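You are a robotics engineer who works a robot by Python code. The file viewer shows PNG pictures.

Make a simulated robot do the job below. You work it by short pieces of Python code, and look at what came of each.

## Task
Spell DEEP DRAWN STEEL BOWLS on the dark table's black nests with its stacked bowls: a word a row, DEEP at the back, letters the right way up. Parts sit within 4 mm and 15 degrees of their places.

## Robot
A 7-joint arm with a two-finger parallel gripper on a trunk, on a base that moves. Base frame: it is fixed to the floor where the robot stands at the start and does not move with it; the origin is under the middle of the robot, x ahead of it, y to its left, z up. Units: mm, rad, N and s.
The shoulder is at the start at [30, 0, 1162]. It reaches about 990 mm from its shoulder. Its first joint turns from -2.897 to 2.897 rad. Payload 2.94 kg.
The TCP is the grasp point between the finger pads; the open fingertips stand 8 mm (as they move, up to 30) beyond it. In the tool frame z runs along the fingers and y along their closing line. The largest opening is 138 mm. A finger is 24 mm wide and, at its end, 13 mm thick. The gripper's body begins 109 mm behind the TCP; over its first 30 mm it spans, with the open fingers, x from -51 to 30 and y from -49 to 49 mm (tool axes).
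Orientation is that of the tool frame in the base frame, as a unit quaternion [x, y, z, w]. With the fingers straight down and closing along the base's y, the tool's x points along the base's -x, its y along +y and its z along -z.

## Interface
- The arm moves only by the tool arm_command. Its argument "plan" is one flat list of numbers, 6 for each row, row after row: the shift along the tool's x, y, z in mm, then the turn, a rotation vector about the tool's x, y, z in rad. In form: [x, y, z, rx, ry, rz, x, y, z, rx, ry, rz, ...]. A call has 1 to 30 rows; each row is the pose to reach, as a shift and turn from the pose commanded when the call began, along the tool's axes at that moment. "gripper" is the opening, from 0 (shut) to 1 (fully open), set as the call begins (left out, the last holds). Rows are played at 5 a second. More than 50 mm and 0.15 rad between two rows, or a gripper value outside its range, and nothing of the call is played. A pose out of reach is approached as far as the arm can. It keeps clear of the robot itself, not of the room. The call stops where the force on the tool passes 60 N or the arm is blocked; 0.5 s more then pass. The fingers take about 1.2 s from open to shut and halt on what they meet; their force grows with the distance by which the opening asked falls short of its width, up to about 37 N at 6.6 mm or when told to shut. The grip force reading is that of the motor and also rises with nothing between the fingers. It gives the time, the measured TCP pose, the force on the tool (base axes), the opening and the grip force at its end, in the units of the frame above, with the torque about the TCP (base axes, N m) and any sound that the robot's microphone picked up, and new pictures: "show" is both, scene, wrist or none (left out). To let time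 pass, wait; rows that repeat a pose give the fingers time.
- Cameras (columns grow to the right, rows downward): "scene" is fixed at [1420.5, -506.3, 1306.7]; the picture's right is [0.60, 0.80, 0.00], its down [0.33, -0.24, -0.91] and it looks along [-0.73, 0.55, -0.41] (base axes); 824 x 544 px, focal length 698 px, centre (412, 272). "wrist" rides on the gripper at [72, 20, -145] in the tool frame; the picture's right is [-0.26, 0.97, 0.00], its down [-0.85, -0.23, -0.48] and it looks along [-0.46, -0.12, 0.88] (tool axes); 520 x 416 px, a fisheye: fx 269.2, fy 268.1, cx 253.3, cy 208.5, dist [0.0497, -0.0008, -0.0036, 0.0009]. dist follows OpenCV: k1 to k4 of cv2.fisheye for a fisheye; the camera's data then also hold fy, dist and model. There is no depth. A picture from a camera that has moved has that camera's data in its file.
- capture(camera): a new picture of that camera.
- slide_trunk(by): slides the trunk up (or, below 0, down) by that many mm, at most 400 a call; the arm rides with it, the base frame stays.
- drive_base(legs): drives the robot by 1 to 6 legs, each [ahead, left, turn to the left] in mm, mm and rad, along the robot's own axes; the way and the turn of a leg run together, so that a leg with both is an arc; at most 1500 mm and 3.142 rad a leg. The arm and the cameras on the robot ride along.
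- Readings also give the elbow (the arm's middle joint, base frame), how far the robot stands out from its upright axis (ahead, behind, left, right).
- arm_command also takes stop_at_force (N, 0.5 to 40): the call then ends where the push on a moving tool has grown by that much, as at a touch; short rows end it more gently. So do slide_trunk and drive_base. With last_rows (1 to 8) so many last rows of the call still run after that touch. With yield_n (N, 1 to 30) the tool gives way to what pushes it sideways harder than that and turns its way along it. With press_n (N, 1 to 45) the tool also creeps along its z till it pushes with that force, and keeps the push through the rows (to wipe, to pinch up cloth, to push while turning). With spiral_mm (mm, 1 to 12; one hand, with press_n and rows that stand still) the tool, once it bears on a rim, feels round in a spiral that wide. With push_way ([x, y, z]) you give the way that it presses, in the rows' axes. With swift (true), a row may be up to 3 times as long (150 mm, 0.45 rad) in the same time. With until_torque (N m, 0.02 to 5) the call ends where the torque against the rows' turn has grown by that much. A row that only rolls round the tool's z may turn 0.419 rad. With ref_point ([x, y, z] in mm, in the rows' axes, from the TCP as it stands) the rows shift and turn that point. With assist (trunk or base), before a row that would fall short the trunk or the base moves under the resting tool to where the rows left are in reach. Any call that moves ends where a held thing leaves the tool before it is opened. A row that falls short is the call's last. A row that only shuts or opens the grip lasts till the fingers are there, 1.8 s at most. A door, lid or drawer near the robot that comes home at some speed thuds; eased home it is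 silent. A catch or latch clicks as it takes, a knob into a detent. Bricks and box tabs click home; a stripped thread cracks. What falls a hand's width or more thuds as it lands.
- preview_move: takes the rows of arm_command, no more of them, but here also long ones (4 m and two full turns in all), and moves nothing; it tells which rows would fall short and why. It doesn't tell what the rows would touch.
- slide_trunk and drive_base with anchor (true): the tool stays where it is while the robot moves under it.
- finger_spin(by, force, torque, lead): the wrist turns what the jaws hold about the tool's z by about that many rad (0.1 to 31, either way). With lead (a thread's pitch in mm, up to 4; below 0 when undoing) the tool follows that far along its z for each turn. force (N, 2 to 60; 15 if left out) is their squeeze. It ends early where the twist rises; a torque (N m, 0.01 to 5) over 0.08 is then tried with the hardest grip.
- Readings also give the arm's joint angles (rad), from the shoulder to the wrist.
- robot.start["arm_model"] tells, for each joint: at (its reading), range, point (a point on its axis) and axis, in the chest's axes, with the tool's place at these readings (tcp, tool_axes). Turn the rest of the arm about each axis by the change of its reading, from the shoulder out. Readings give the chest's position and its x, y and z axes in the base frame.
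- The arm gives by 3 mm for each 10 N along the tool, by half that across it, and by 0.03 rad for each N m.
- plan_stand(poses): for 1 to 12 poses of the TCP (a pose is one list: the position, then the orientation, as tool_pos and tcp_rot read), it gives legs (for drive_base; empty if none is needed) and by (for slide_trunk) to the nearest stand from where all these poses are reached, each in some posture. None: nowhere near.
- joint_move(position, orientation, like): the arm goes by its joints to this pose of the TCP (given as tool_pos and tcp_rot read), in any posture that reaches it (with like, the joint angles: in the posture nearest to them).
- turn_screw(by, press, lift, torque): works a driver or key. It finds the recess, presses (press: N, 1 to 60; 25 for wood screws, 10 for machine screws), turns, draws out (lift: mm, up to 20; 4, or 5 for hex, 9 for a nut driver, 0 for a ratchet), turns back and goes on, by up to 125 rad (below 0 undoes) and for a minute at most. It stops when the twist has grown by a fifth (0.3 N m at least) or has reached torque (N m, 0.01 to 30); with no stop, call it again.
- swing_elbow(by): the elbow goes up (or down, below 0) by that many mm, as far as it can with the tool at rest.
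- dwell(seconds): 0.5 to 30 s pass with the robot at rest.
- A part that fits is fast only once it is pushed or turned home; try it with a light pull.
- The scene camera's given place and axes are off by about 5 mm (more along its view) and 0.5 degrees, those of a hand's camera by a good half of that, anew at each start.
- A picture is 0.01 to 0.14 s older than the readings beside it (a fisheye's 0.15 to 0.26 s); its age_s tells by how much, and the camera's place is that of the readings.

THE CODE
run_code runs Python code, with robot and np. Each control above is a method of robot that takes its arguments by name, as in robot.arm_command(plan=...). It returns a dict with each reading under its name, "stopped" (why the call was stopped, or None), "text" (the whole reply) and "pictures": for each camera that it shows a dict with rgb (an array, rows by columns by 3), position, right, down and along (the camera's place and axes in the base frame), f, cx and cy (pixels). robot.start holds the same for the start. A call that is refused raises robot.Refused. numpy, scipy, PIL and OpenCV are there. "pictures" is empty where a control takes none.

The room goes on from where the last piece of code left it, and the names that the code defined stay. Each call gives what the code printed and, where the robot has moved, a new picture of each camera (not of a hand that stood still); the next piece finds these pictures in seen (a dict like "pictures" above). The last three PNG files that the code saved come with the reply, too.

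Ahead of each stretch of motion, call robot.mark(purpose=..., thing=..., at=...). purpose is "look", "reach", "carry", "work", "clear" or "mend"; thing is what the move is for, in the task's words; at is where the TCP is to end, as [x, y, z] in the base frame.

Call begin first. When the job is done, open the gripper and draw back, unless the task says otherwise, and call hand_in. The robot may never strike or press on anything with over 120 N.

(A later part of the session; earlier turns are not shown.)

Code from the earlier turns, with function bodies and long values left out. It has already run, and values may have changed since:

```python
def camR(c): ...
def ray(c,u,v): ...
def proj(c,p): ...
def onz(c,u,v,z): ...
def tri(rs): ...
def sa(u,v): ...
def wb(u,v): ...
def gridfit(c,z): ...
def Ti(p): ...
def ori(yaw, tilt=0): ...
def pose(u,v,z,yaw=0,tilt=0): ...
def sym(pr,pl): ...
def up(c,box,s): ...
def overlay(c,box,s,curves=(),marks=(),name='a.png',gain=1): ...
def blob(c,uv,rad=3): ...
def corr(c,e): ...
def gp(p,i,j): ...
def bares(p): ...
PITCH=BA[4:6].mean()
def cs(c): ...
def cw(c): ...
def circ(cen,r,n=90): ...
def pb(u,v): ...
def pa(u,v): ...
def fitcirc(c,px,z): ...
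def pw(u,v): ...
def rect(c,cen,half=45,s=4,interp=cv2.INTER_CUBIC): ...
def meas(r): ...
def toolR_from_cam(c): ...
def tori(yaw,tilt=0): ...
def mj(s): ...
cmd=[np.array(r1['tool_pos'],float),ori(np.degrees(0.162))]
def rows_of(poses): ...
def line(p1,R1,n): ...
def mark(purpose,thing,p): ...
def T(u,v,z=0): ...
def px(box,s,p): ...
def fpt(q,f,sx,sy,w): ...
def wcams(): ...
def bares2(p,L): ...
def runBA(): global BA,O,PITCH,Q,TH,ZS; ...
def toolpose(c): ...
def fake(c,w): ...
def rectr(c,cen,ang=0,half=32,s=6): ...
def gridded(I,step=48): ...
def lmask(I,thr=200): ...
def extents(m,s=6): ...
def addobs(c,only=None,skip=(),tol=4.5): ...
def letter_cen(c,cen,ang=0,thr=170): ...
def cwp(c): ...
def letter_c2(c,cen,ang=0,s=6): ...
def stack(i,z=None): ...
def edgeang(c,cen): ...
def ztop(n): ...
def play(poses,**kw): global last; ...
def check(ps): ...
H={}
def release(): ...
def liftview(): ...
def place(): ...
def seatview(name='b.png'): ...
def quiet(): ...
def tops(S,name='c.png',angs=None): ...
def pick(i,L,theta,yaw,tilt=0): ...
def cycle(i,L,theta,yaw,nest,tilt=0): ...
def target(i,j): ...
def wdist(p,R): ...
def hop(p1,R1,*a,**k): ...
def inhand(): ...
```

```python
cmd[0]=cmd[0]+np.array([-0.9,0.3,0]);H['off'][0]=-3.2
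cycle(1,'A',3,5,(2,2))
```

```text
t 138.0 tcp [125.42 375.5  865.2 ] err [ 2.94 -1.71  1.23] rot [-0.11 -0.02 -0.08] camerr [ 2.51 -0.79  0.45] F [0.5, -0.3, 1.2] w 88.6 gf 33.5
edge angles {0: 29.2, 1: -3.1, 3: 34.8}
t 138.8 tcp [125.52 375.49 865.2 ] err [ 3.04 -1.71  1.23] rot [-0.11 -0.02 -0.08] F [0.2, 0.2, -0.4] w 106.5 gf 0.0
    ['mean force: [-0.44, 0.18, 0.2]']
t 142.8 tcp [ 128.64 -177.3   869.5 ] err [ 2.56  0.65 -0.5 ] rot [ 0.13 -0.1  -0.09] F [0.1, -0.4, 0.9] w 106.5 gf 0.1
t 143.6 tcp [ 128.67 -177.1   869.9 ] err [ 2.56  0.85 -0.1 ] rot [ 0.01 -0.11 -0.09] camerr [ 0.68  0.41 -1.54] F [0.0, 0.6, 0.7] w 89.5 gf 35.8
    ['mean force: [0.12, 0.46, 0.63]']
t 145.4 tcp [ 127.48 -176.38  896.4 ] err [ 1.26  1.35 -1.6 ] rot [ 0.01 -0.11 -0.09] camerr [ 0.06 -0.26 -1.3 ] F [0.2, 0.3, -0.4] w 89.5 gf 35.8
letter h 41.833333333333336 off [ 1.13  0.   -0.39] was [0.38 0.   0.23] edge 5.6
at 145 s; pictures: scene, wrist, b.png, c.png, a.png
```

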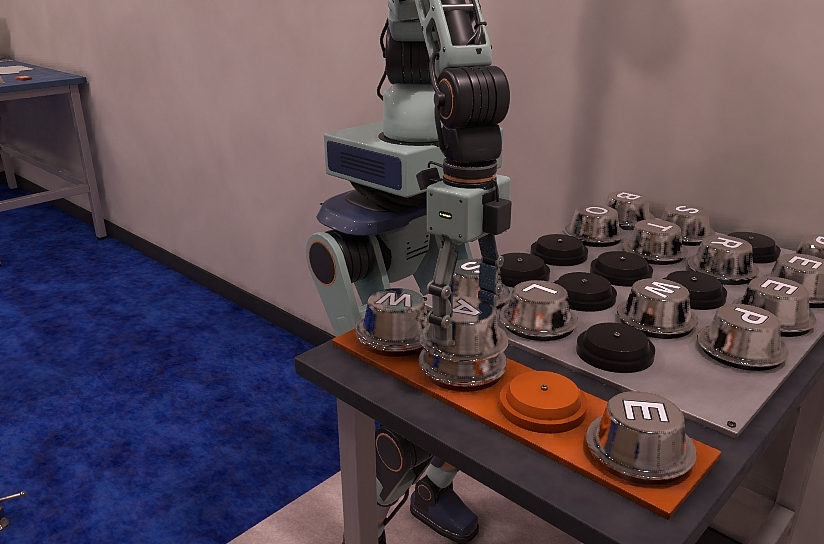

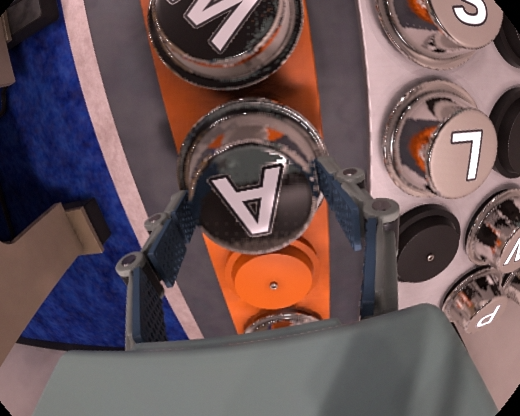

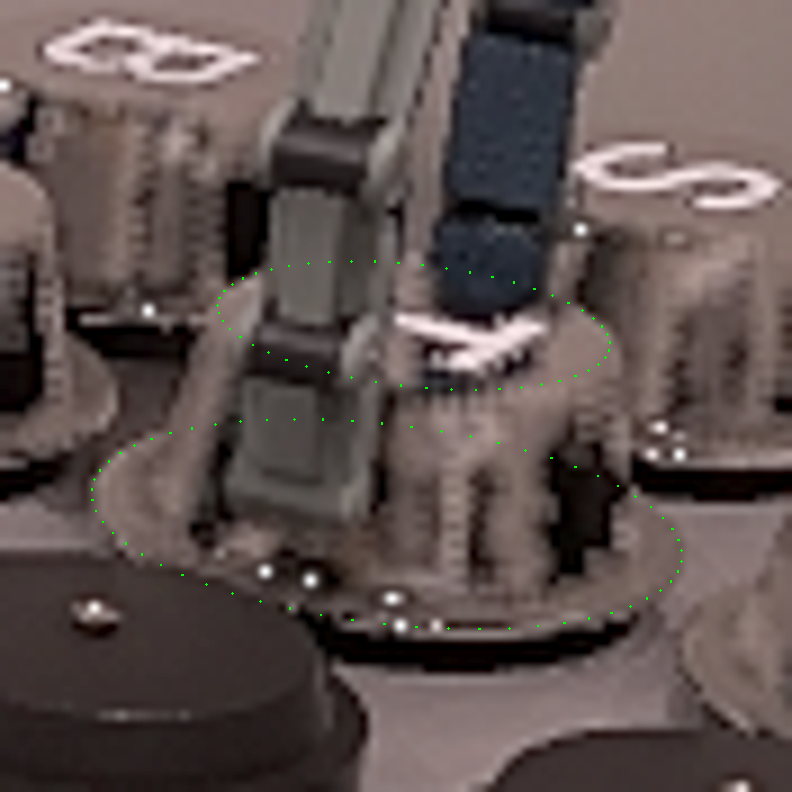

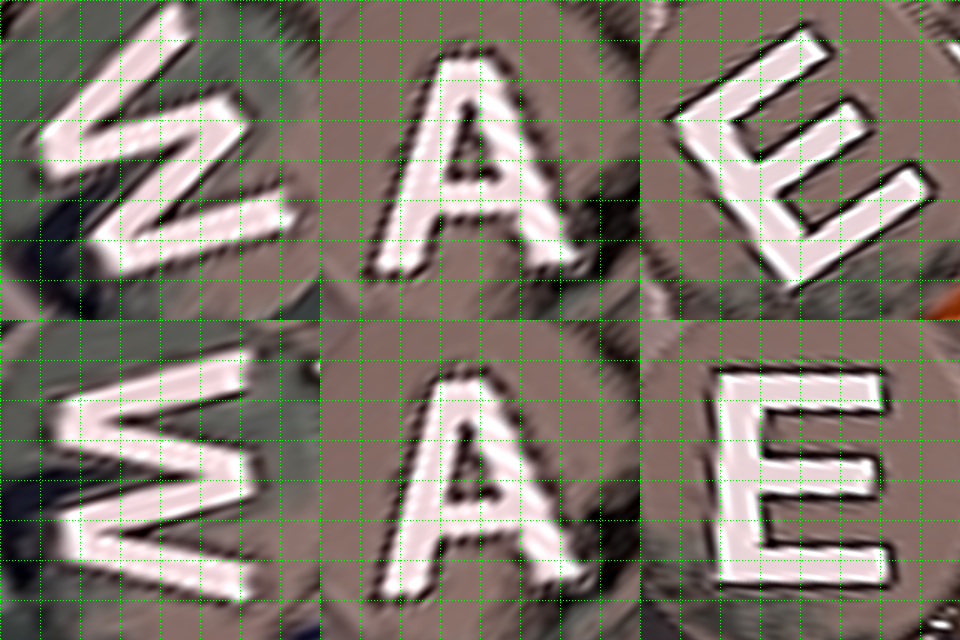

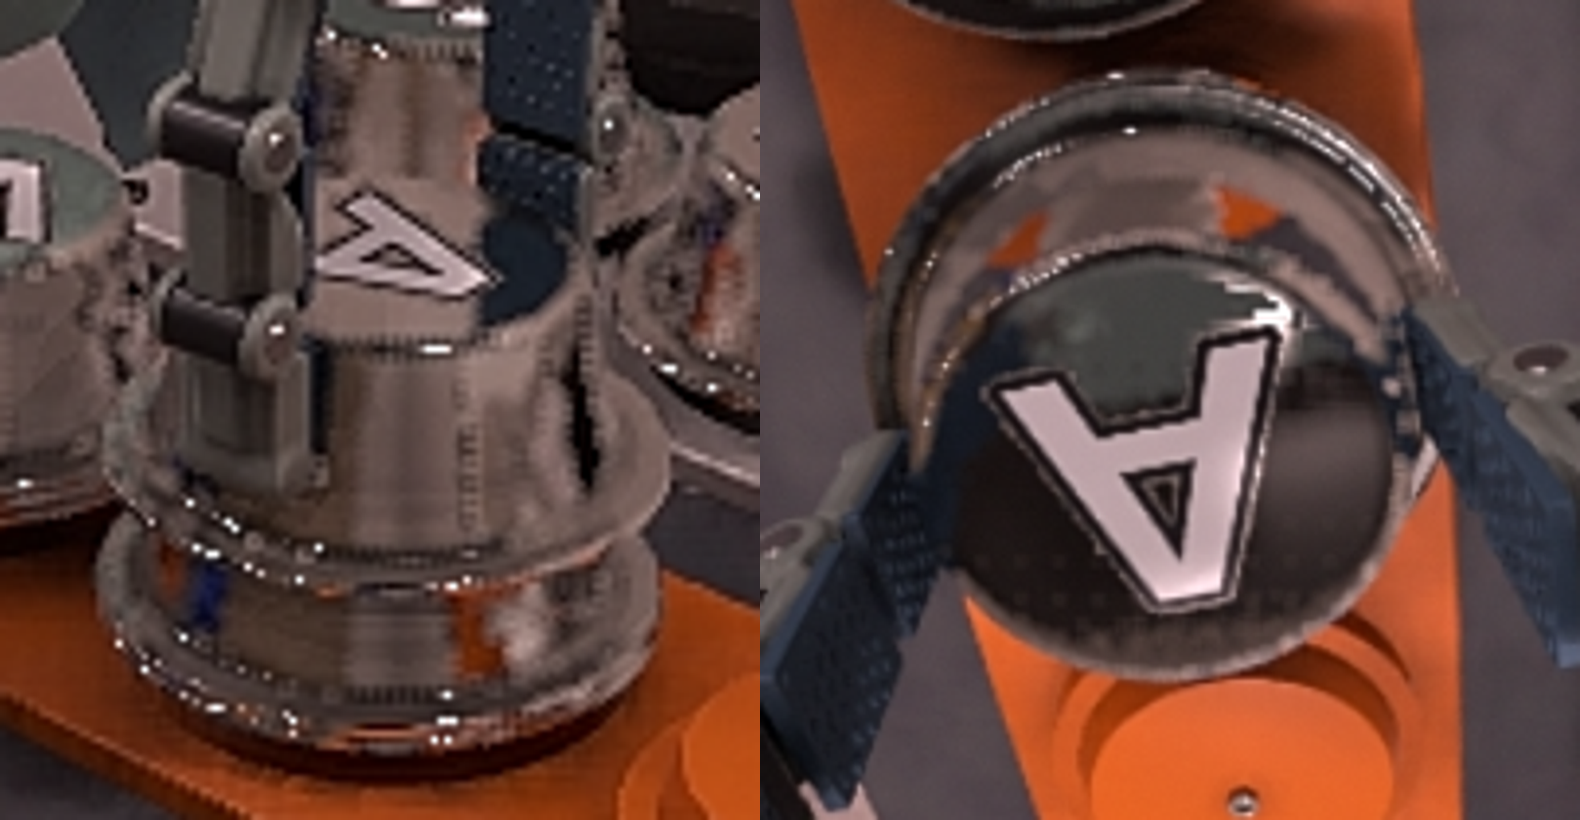

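```python
cmd[0]=cmd[0]+np.array([0.4,0,-0.2])
cycle(0,'W',-60.5,-32,(0,2),tilt=-8)
```

```text
t 148.8 tcp [255.92 250.89 862.2 ] err [ 2.94 -0.67  0.39] rot [-0.04  0.34  0.15] camerr [ 0.79 -1.15  1.22] F [0.4, -0.8, 2.9] w 89.5 gf 35.6
edge angles {0: 29.2, 1: 41.1, 3: 34.8}
t 149.6 tcp [255.81 250.81 862.  ] err [ 2.84 -0.77  0.19] rot [-0.04  0.34  0.15] F [-0.6, -0.8, 0.2] w 106.2 gf 0.2
    ['mean force: [-0.27, -0.19, 0.85]']
t 153.5 tcp [   4.8  -180.13  871.4 ] err [ 1.77 -0.38  1.66] rot [ 0.1   0.16 -0.1 ] F [-0.9, -0.9, -0.1] w 106.2 gf 0.2
t 154.6 tcp [   6.38 -179.8   871.8 ] err [3.27 0.22 2.06] rot [ 0.1   0.16 -0.1 ] camerr [ 0.65 -0.74  2.51] F [0.8, -0.1, -0.5] w 89.0 gf 32.4
    ['mean force: [-0.26, -0.18, 0.13]']
t 156.4 tcp [   2.85 -179.69  898.3 ] err [-0.23 -0.28  0.56] rot [ 0.1   0.16 -0.1 ] camerr [-1.52 -0.8   0.95] F [0.4, 0.0, -1.3] w 89.0 gf 32.7
letter h None off [2.84 0.   3.69] was [3.81 0.   2.55] edge 29.1
at 156 s; pictures: scene, wrist, b.png, c.png, a.png
```

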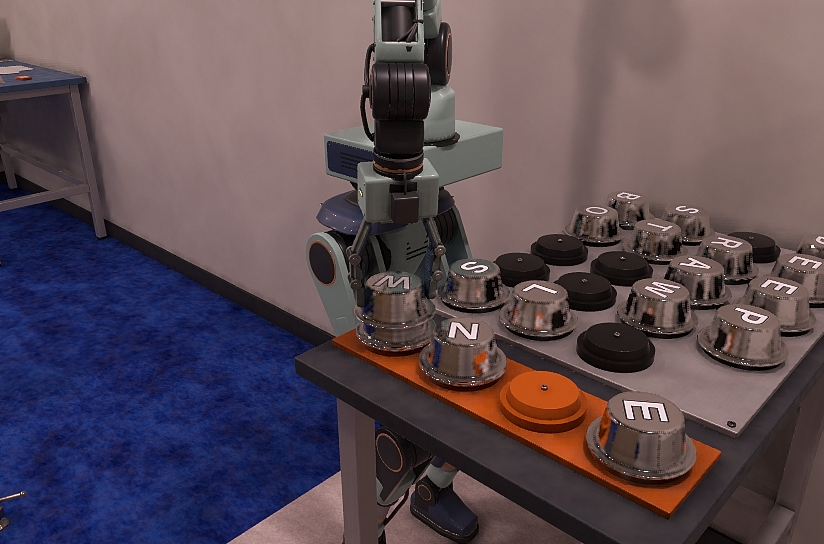

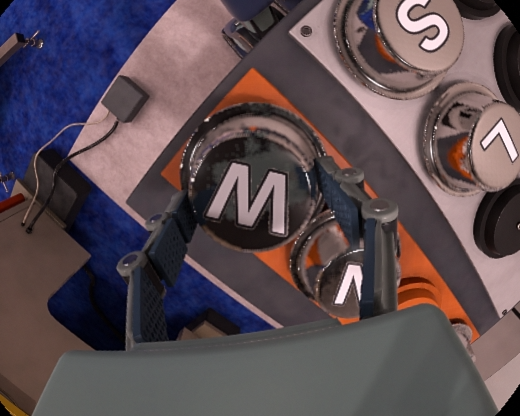

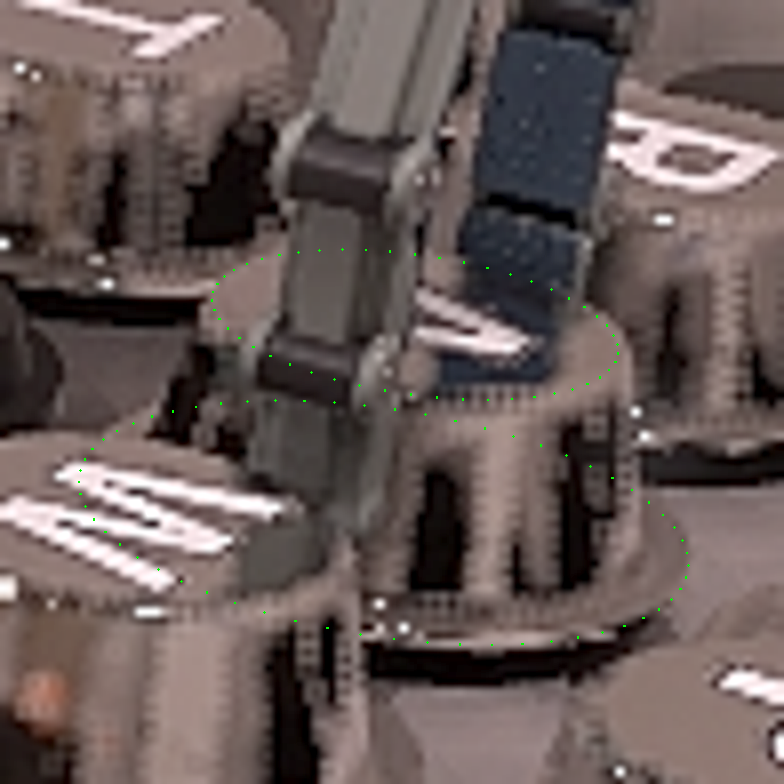

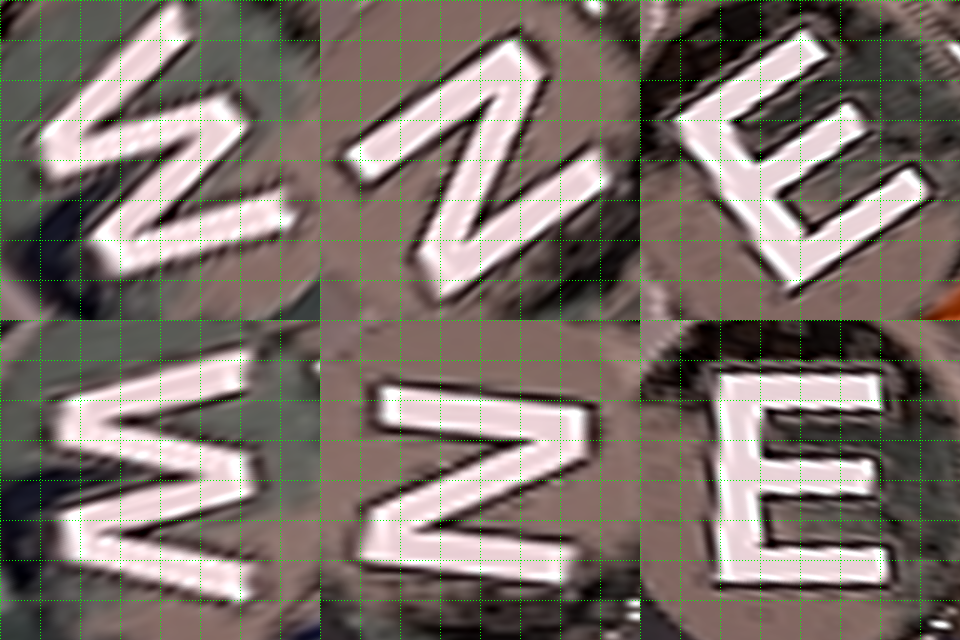

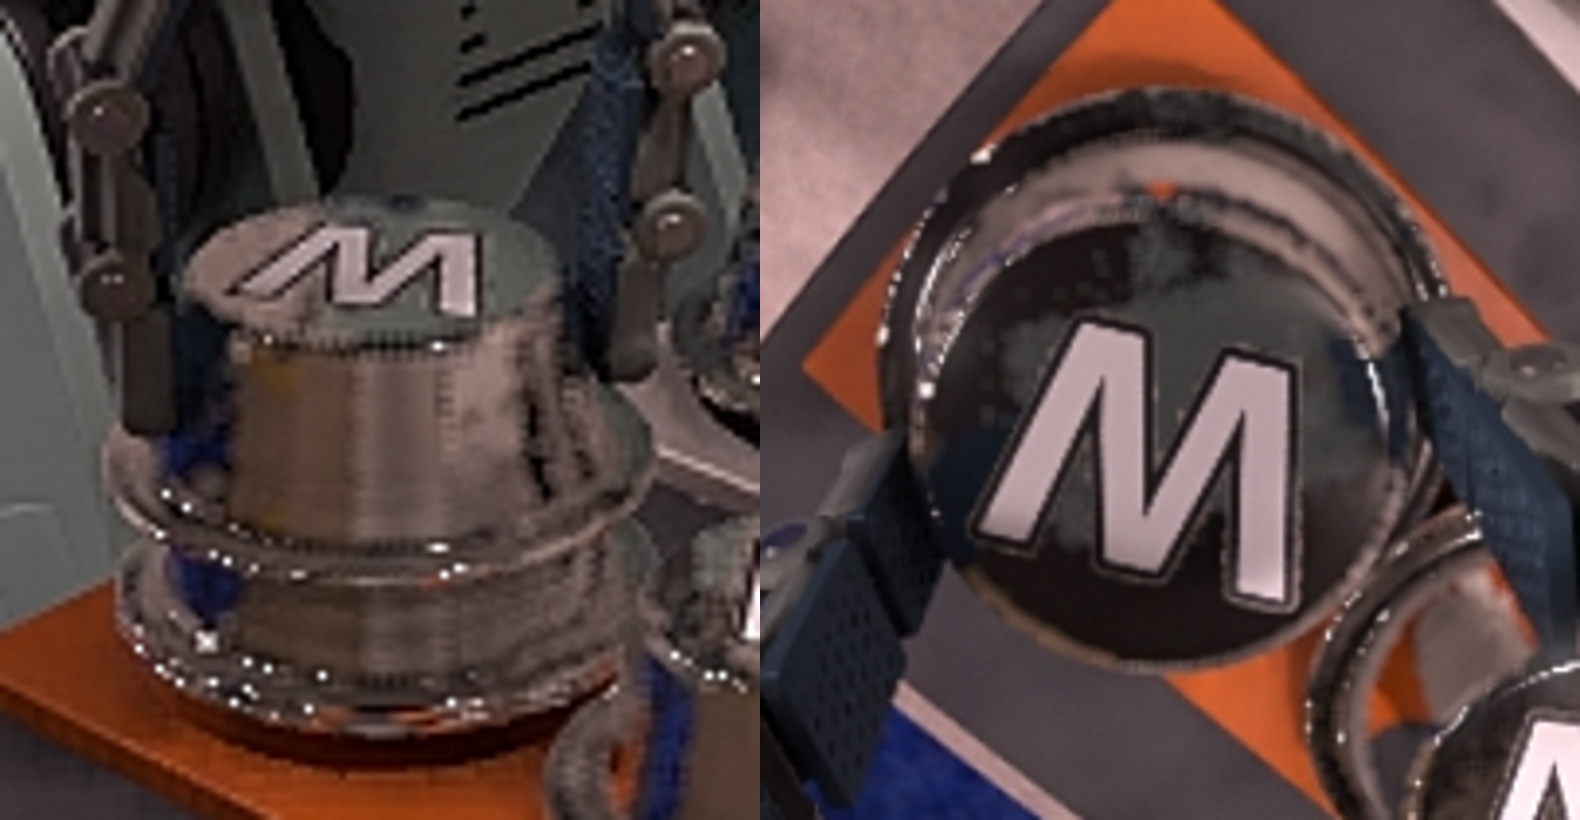

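```python
p,R=toolpose(H['Wl']);q,hh,ww=letter_cen(cw(H['Wl']),p+R.apply([3.3,0,2.6]),-60.8,thr=140);o=R.inv().apply(q-p);print(o,hh,ww)
H['off']=np.array([np.clip(o[0],1.5,4.5),0,2.6])
cycle(1,'N',-54.4,-20,(2,0))
```

```text
[4.2  0.78 2.73] 37.666666666666664 50.166666666666664
bow 8
t 159.9 tcp [  4.72 253.45 864.2 ] err [ 0.86 -0.57  0.01] rot [-0.09  0.22 -0.13] camerr [ 1.8  -0.45 -0.46] F [0.8, 1.1, 2.0] w 89.0 gf 32.6
edge angles {0: 22.2, 1: 41.2, 3: 34.8}
t 160.4 tcp [  5.78 253.17 864.  ] err [ 1.96 -0.67 -0.19] rot [-0.09  0.22 -0.13] F [0.6, 0.1, 0.3] w 105.5 gf 0.0
    ['mean force: [0.07, 0.18, 0.86]']
t 163.8 tcp [ 125.91 -178.95  868.4 ] err [ 0.16 -1.45  1.9 ] rot [-0.09  0.24 -0.01] F [-0.8, -0.3, -0.2] w 105.5 gf 0.0
t 164.6 tcp [ 125.85 -178.74  868.7 ] err [ 0.06 -1.25  2.2 ] rot [-0.1   0.12 -0.01] camerr [-0.9  -0.92  2.49] F [0.5, 0.3, 0.7] w 88.8 gf 33.5
    ['mean force: [0.1, 0.27, 0.02]']
t 166.4 tcp [ 125.82 -178.33  892.7 ] err [-0.04 -0.85 -1.8 ] rot [-0.1   0.12 -0.01] camerr [ 0.57 -1.07 -0.12] F [0.3, 0.4, -0.3] w 88.8 gf 33.6
letter h 42.0 off [-0.36  0.    2.4 ] was [-0.36  0.    2.25] edge 40.8
at 166 s; pictures: scene, wrist, b.png, c.png, a.png
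```

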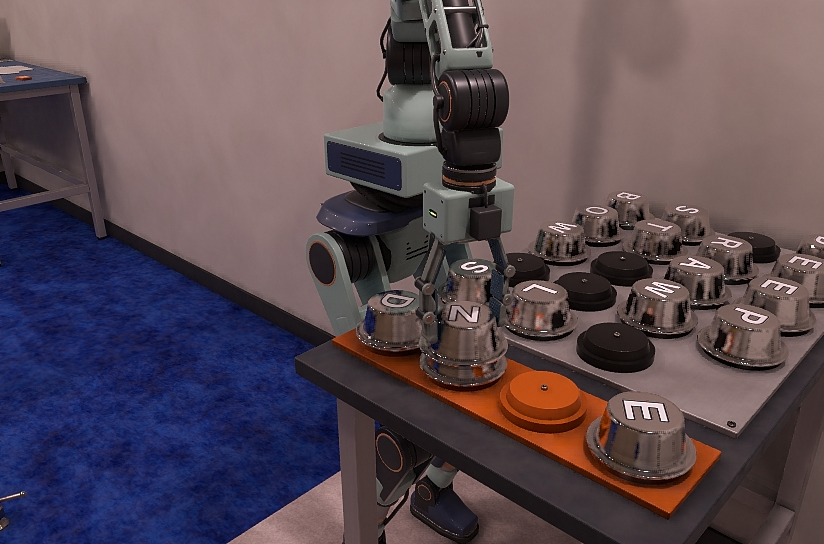

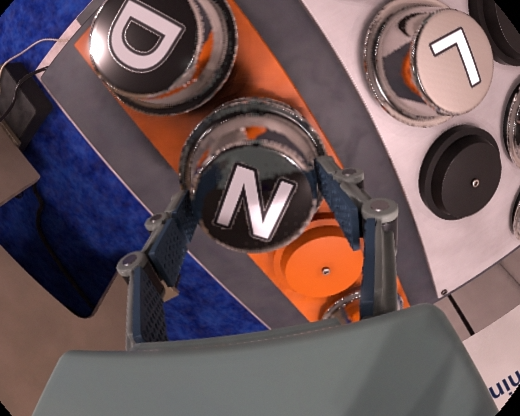

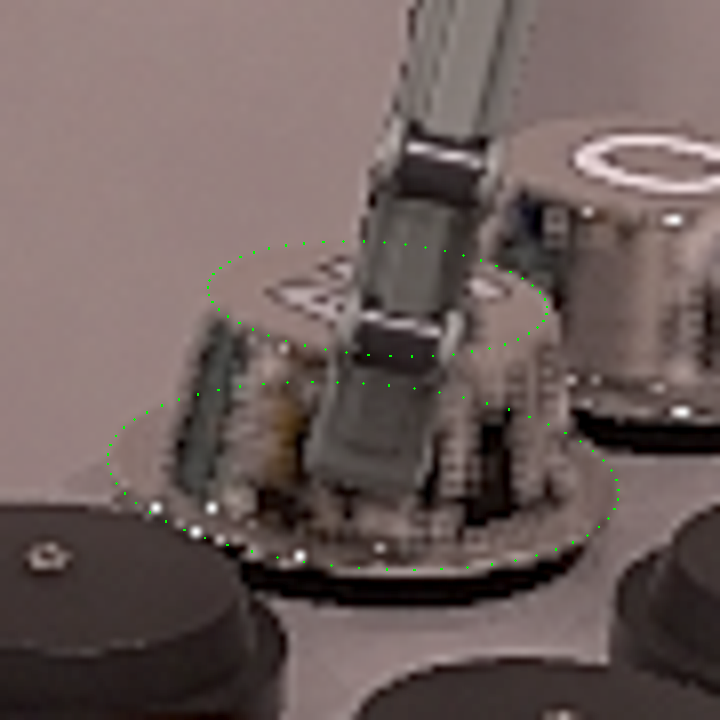

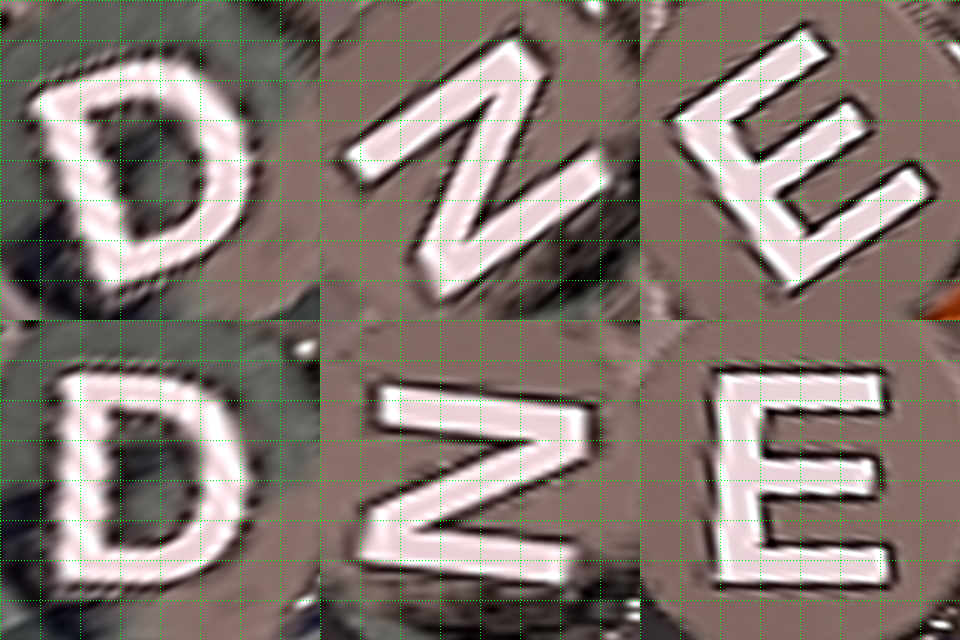

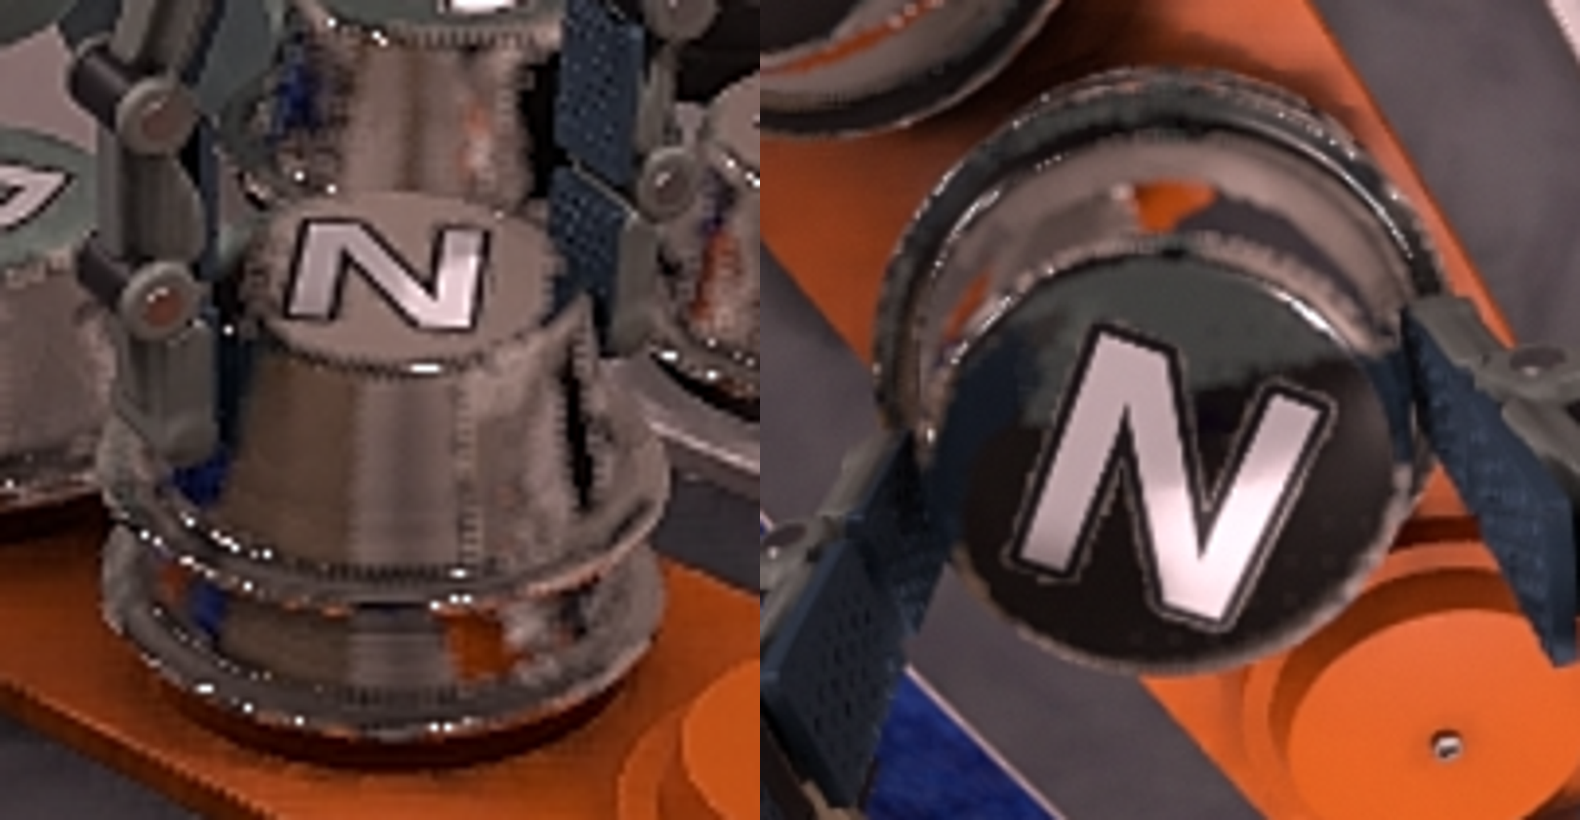

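```python
cycle(3,'E',34.8,30,(1,2))
```

```text
t 169.3 tcp [251.18  -2.88 867.4 ] err [-0.06 -2.73  2.8 ] rot [0.06 0.15 0.1 ] camerr [-0.59 -2.71  2.56] F [-0.4, -0.6, 5.5] w 88.8 gf 33.3
edge angles {0: 21.7, 1: 5.0, 3: 34.8}
t 170.5 tcp [251.28  -2.9  867.4 ] err [ 0.04 -2.73  2.8 ] rot [0.17 0.19 0.1 ] F [-1.3, 0.4, -0.1] w 105.5 gf 0.0
    ['mean force: [-0.11, -0.04, 0.21]']
t 172.9 tcp [ 377.28 -177.08  860.1 ] err [-0.79  0.29 -2.9 ] rot [ 0.22  0.08 -0.03] F [-0.8, -0.1, -0.3] w 105.5 gf 0.0
t 173.7 tcp [ 377.27 -177.18  860.6 ] err [-0.79  0.19 -2.4 ] rot [ 0.11  0.04 -0.03] camerr [-1.34 -0.49 -1.99] F [0.3, -0.6, 0.3] w 90.0 gf 36.8
    ['mean force: [-0.02, 0.02, 0.08]']
t 175.5 tcp [ 378.53 -178.11  890.8 ] err [ 0.61 -0.51 -0.2 ] rot [ 0.22  0.08 -0.03] camerr [-0.64  0.    0.15] F [0.1, -0.2, -0.7] w 90.0 gf 36.5
letter h 41.5 off [-2.26  0.   -1.18] was [-0.67  0.    0.  ] edge 34.2
at 175 s; pictures: scene, wrist, b.png, c.png, a.png
```

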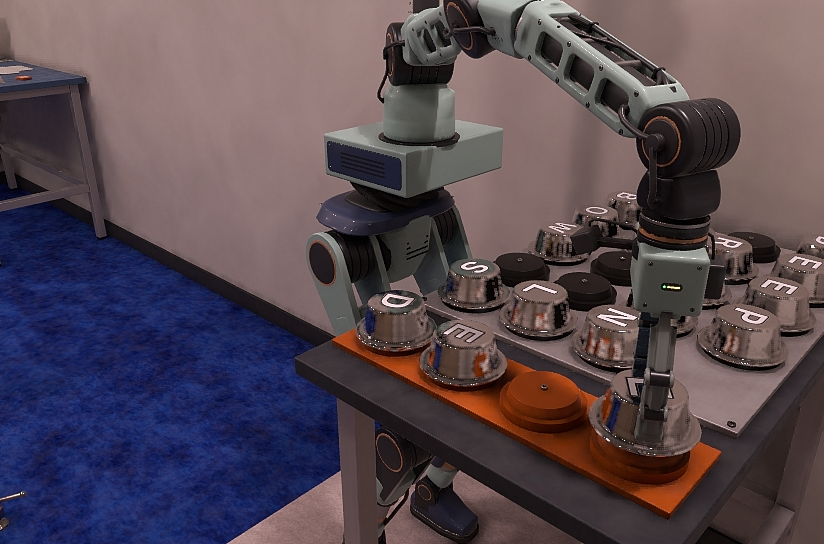

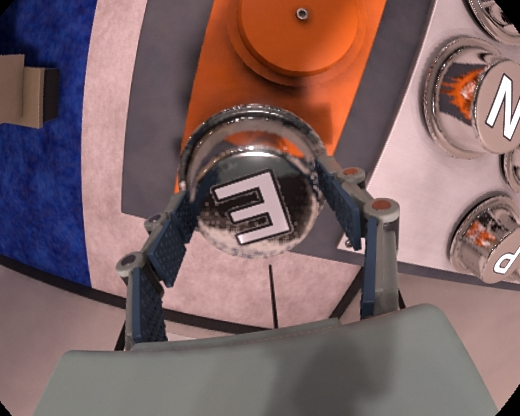

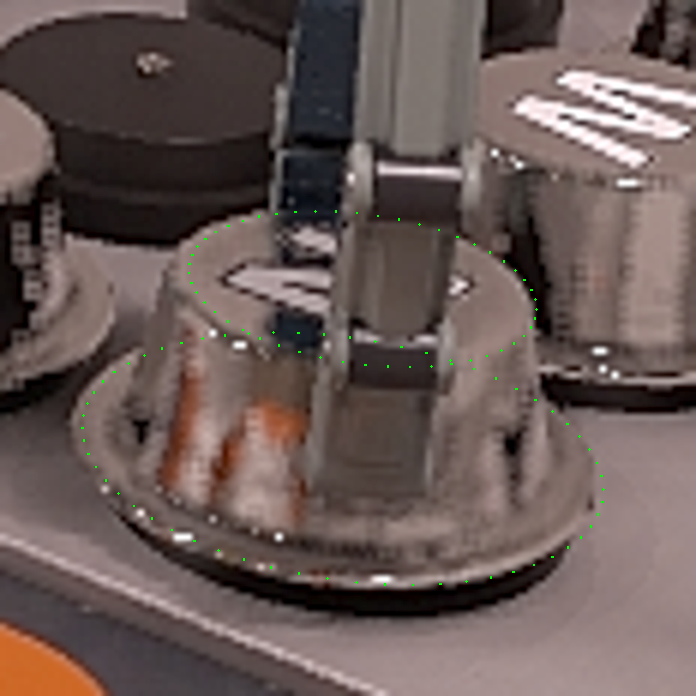

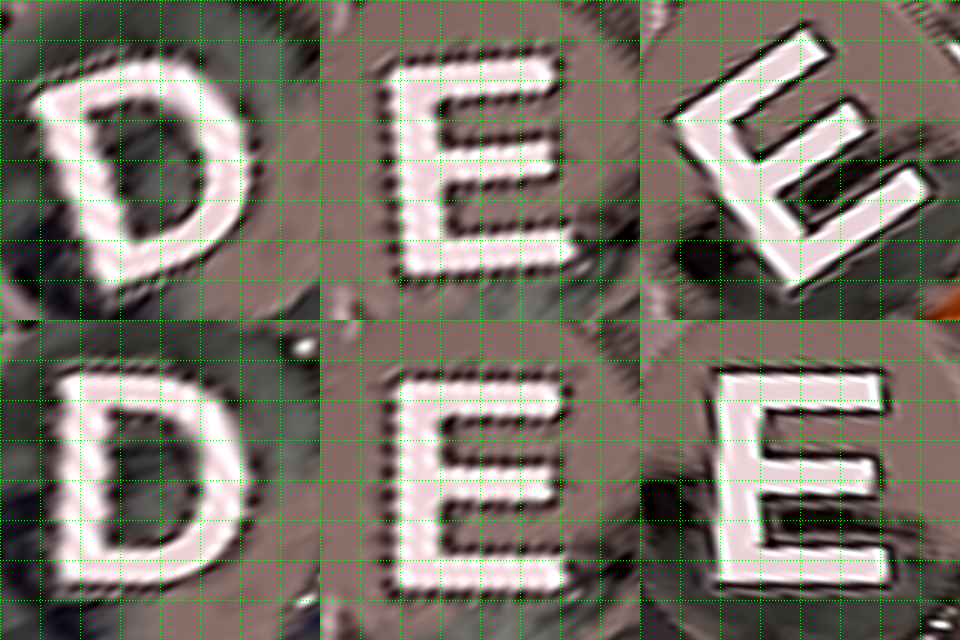

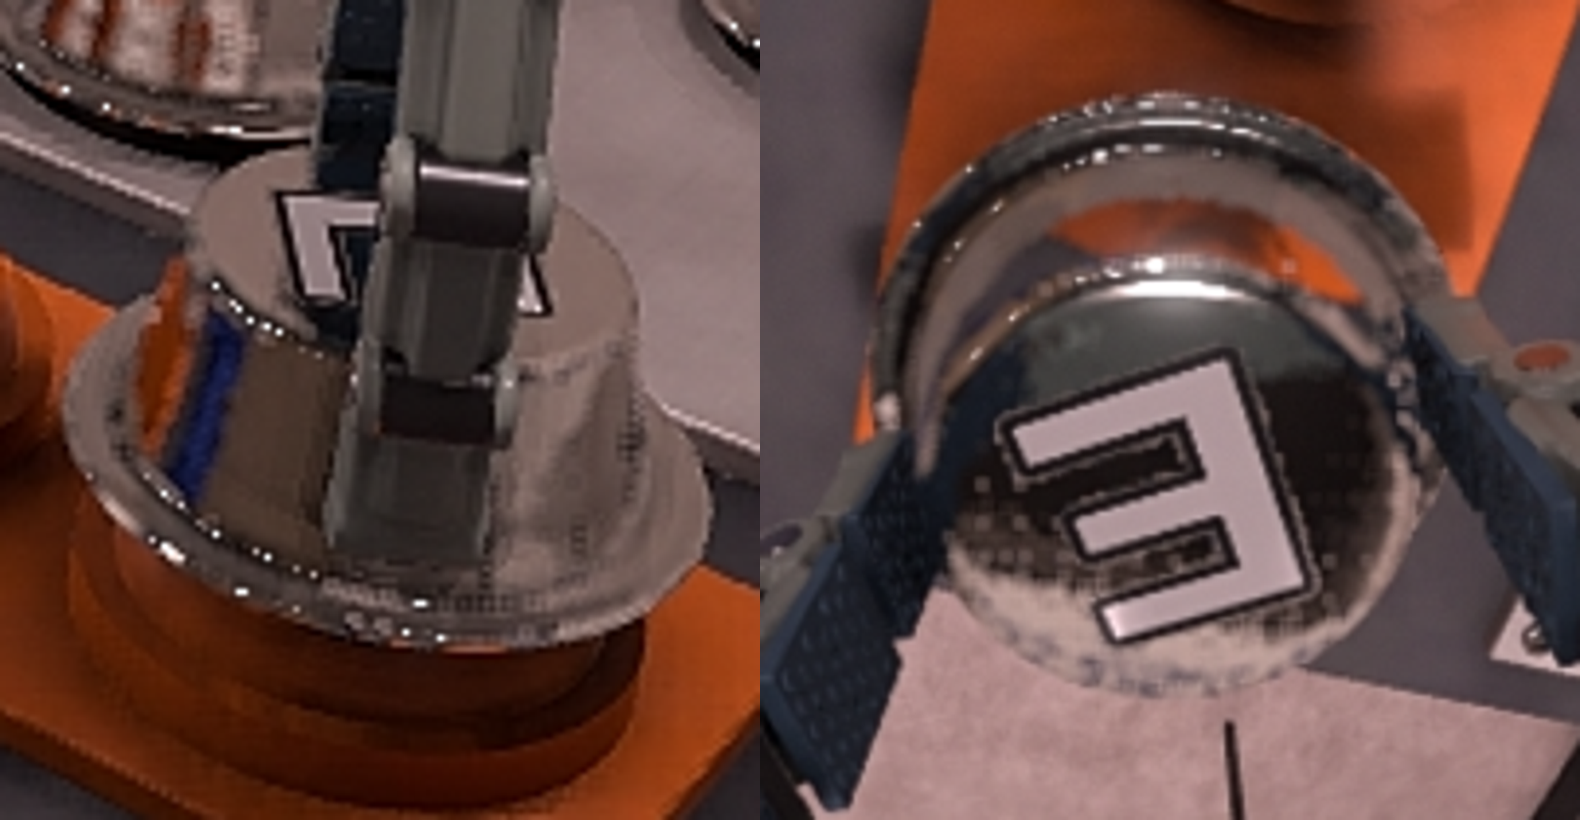

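```python
print('N',Ti(letter_c2(cs(H['Sl']),T(2*PITCH,0,862),0)[0]))
H['off'][2]=-0.6
cycle(0,'D',22,24,(2,4))
```

```text
N [248.77  -0.12 862.  ]
t 179.2 tcp [125.33 251.77 862.  ] err [ 1.62 -0.15  0.4 ] rot [-0.13  0.34 -0.07] camerr [0.92 0.03 0.61] F [0.2, -0.6, -1.3] w 90.0 gf 37.3
edge angles {0: 22.1, 1: 5.0}
t 179.8 tcp [125.33 251.77 862.1 ] err [ 1.62 -0.15  0.5 ] rot [-0.13  0.34 -0.07] F [-0.3, -0.8, -0.7] w 105.8 gf 0.0
    ['mean force: [0.17, -0.05, -0.27]']
t 183.2 tcp [   0.26 -178.22  867.7 ] err [ 0.38 -0.66  1.2 ] rot [ 0.08  0.14 -0.08] F [1.3, -0.5, -0.1] w 105.8 gf 0.0
t 184.0 tcp [   0.5  -178.06  867.6 ] err [ 0.58 -0.46  1.1 ] rot [ 0.08  0.14 -0.08] camerr [0.22 0.13 0.77] F [0.8, 0.3, 0.7] w 89.5 gf 33.2
    ['mean force: [-0.02, 0.07, 0.32]']
t 185.9 tcp [   1.32 -178.    895.2 ] err [ 1.38 -0.26  0.7 ] rot [ 0.15  0.29 -0.19] camerr [-0.51  0.48  0.59] F [0.0, 0.3, -0.8] w 89.5 gf 33.6
letter h 42.166666666666664 off [-1.62  0.    0.76] was [0.13 0.   1.39] edge 17.7
at 186 s; pictures: scene, wrist, b.png, c.png, a.png
```

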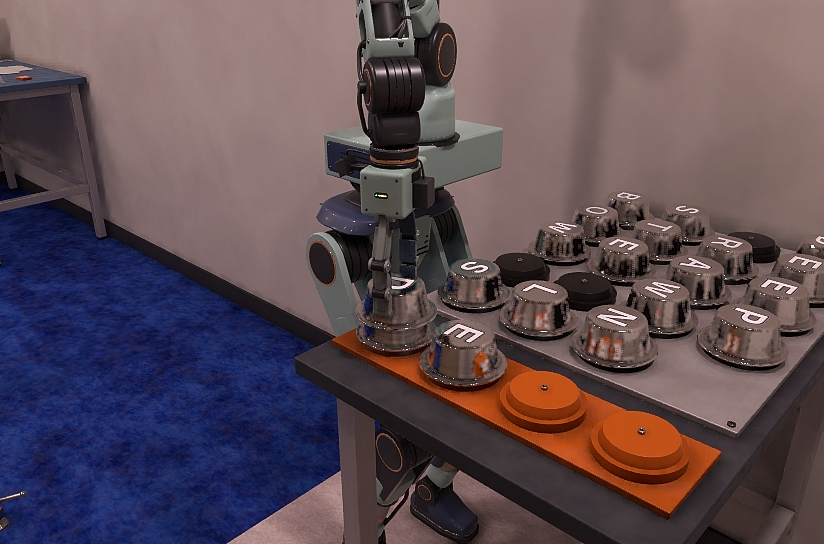

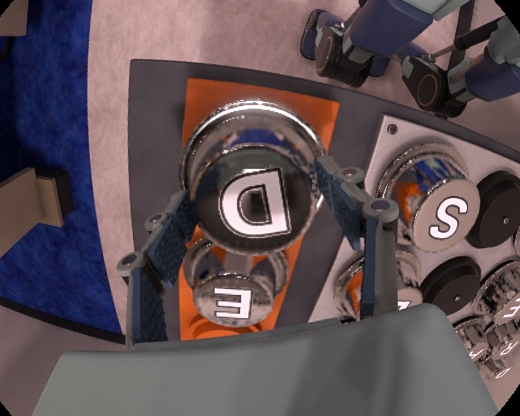

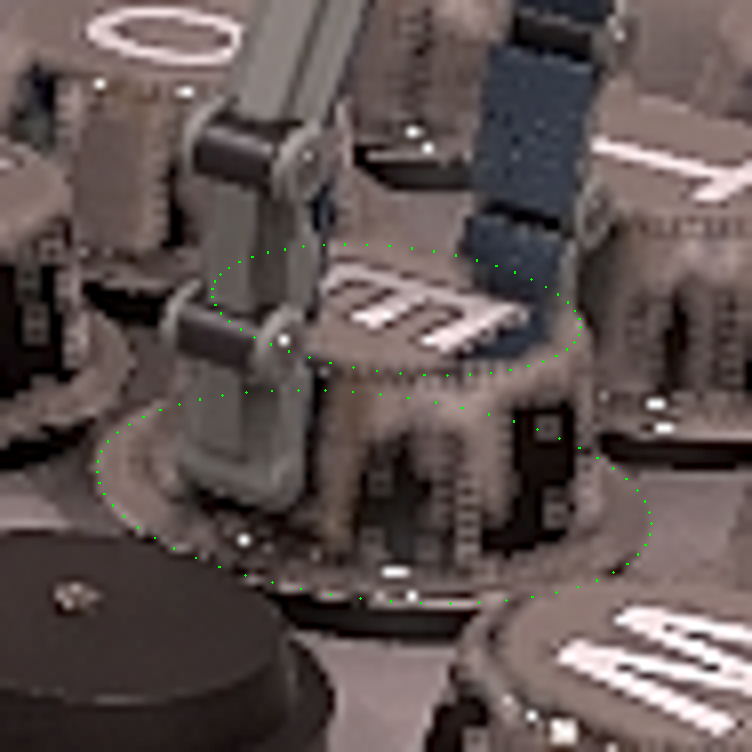

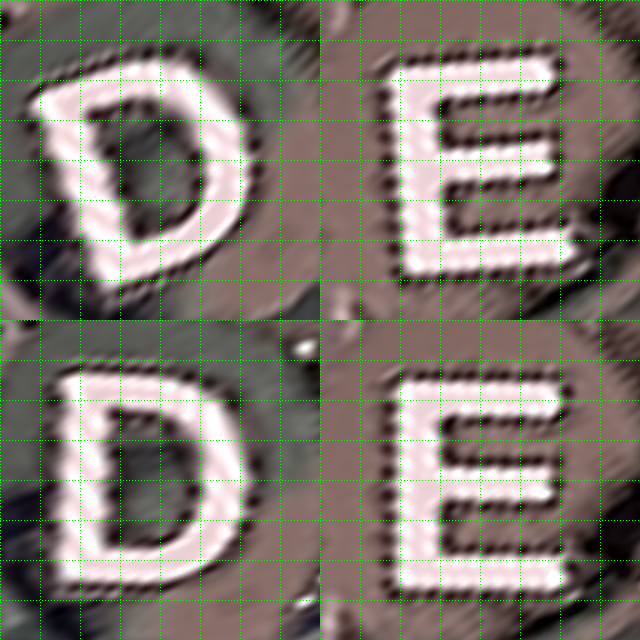

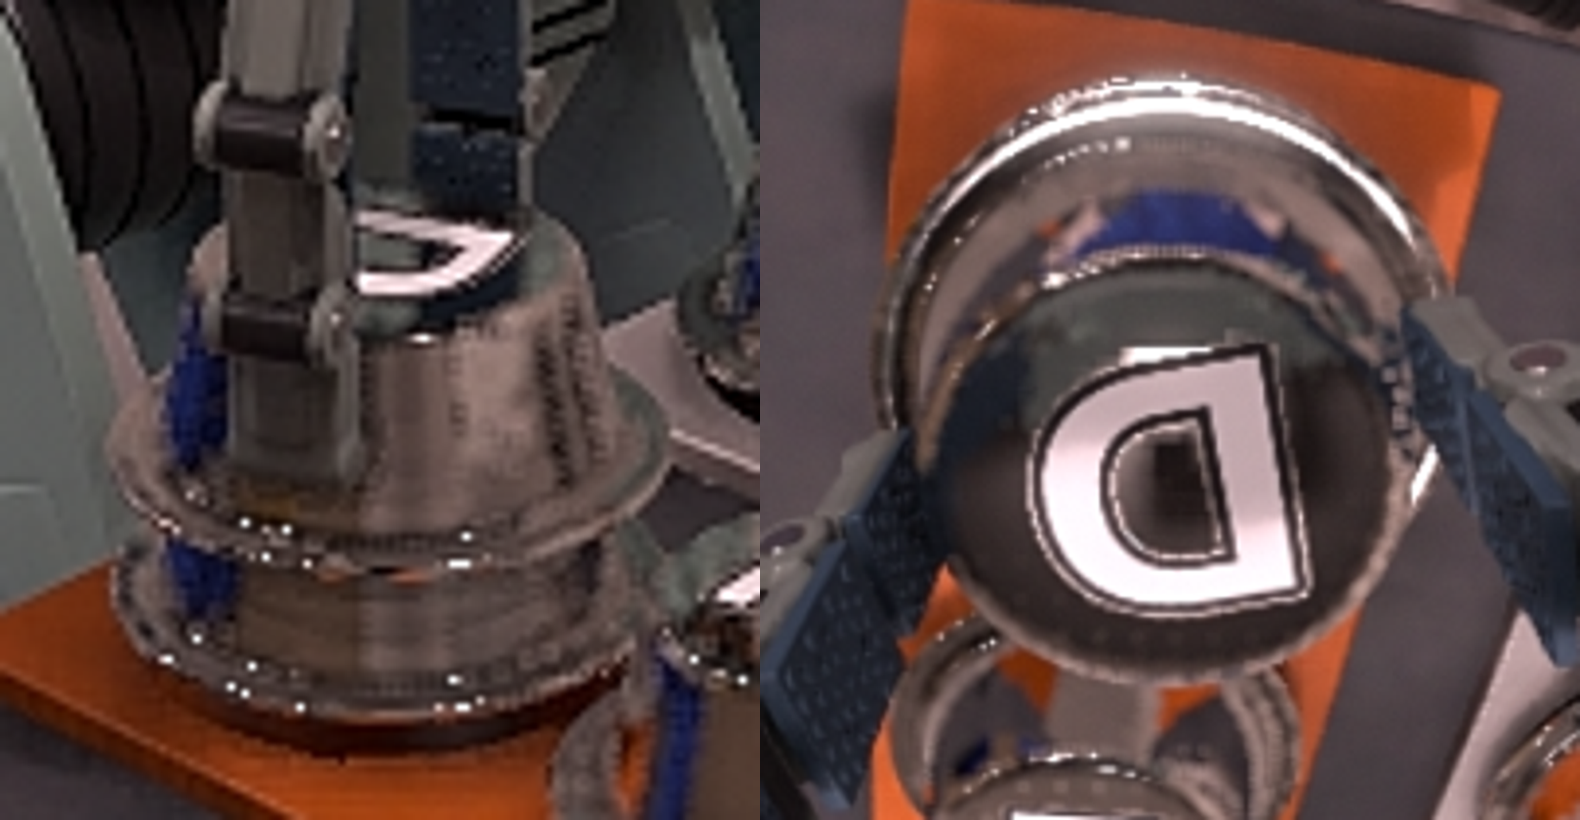

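```python
H['theta']=21.5
cycle(1,'E',5,3,(1,1))
```

```text
t 190.6 tcp [253.26 503.51 863.6 ] err [2.9  0.06 0.64] rot [ 0.11  0.01 -0.12] camerr [ 1.62 -1.08  0.09] F [0.0, -0.2, 4.2] w 89.5 gf 33.7
edge angles {0: -42.6, 1: 5.0}
t 191.6 tcp [253.17 503.63 863.6 ] err [2.8  0.16 0.64] rot [ 0.    0.   -0.12] F [-1.0, -1.1, 1.1] w 106.3 gf 0.1
    ['mean force: [0.02, -0.12, 0.04]']
t 196.3 tcp [ 127.37 -178.19  862.2 ] err [ 1.46 -0.45 -0.8 ] rot [-0.01  0.11  0.06] F [0.1, 0.2, -0.7] w 106.3 gf 0.1
t 197.0 tcp [ 127.7  -178.05  862.3 ] err [ 1.76 -0.25 -0.7 ] rot [-0.01  0.11  0.06] camerr [ 1.64 -0.85  0.31] F [0.2, 0.6, 0.4] w 90.2 gf 35.6
    ['mean force: [0.05, -0.01, -0.17]']
t 198.9 tcp [ 125.66 -178.1   891.  ] err [-0.24 -0.65  0.  ] rot [-0.01  0.11  0.19] camerr [-1.72 -1.13 -0.22] F [0.6, 0.5, -0.3] w 90.2 gf 36.0
letter h 41.833333333333336 off [ 0.62  0.   -0.24] was [0.71 0.   1.16] edge 4.5
at 199 s; pictures: scene, wrist, b.png, c.png, a.png
```

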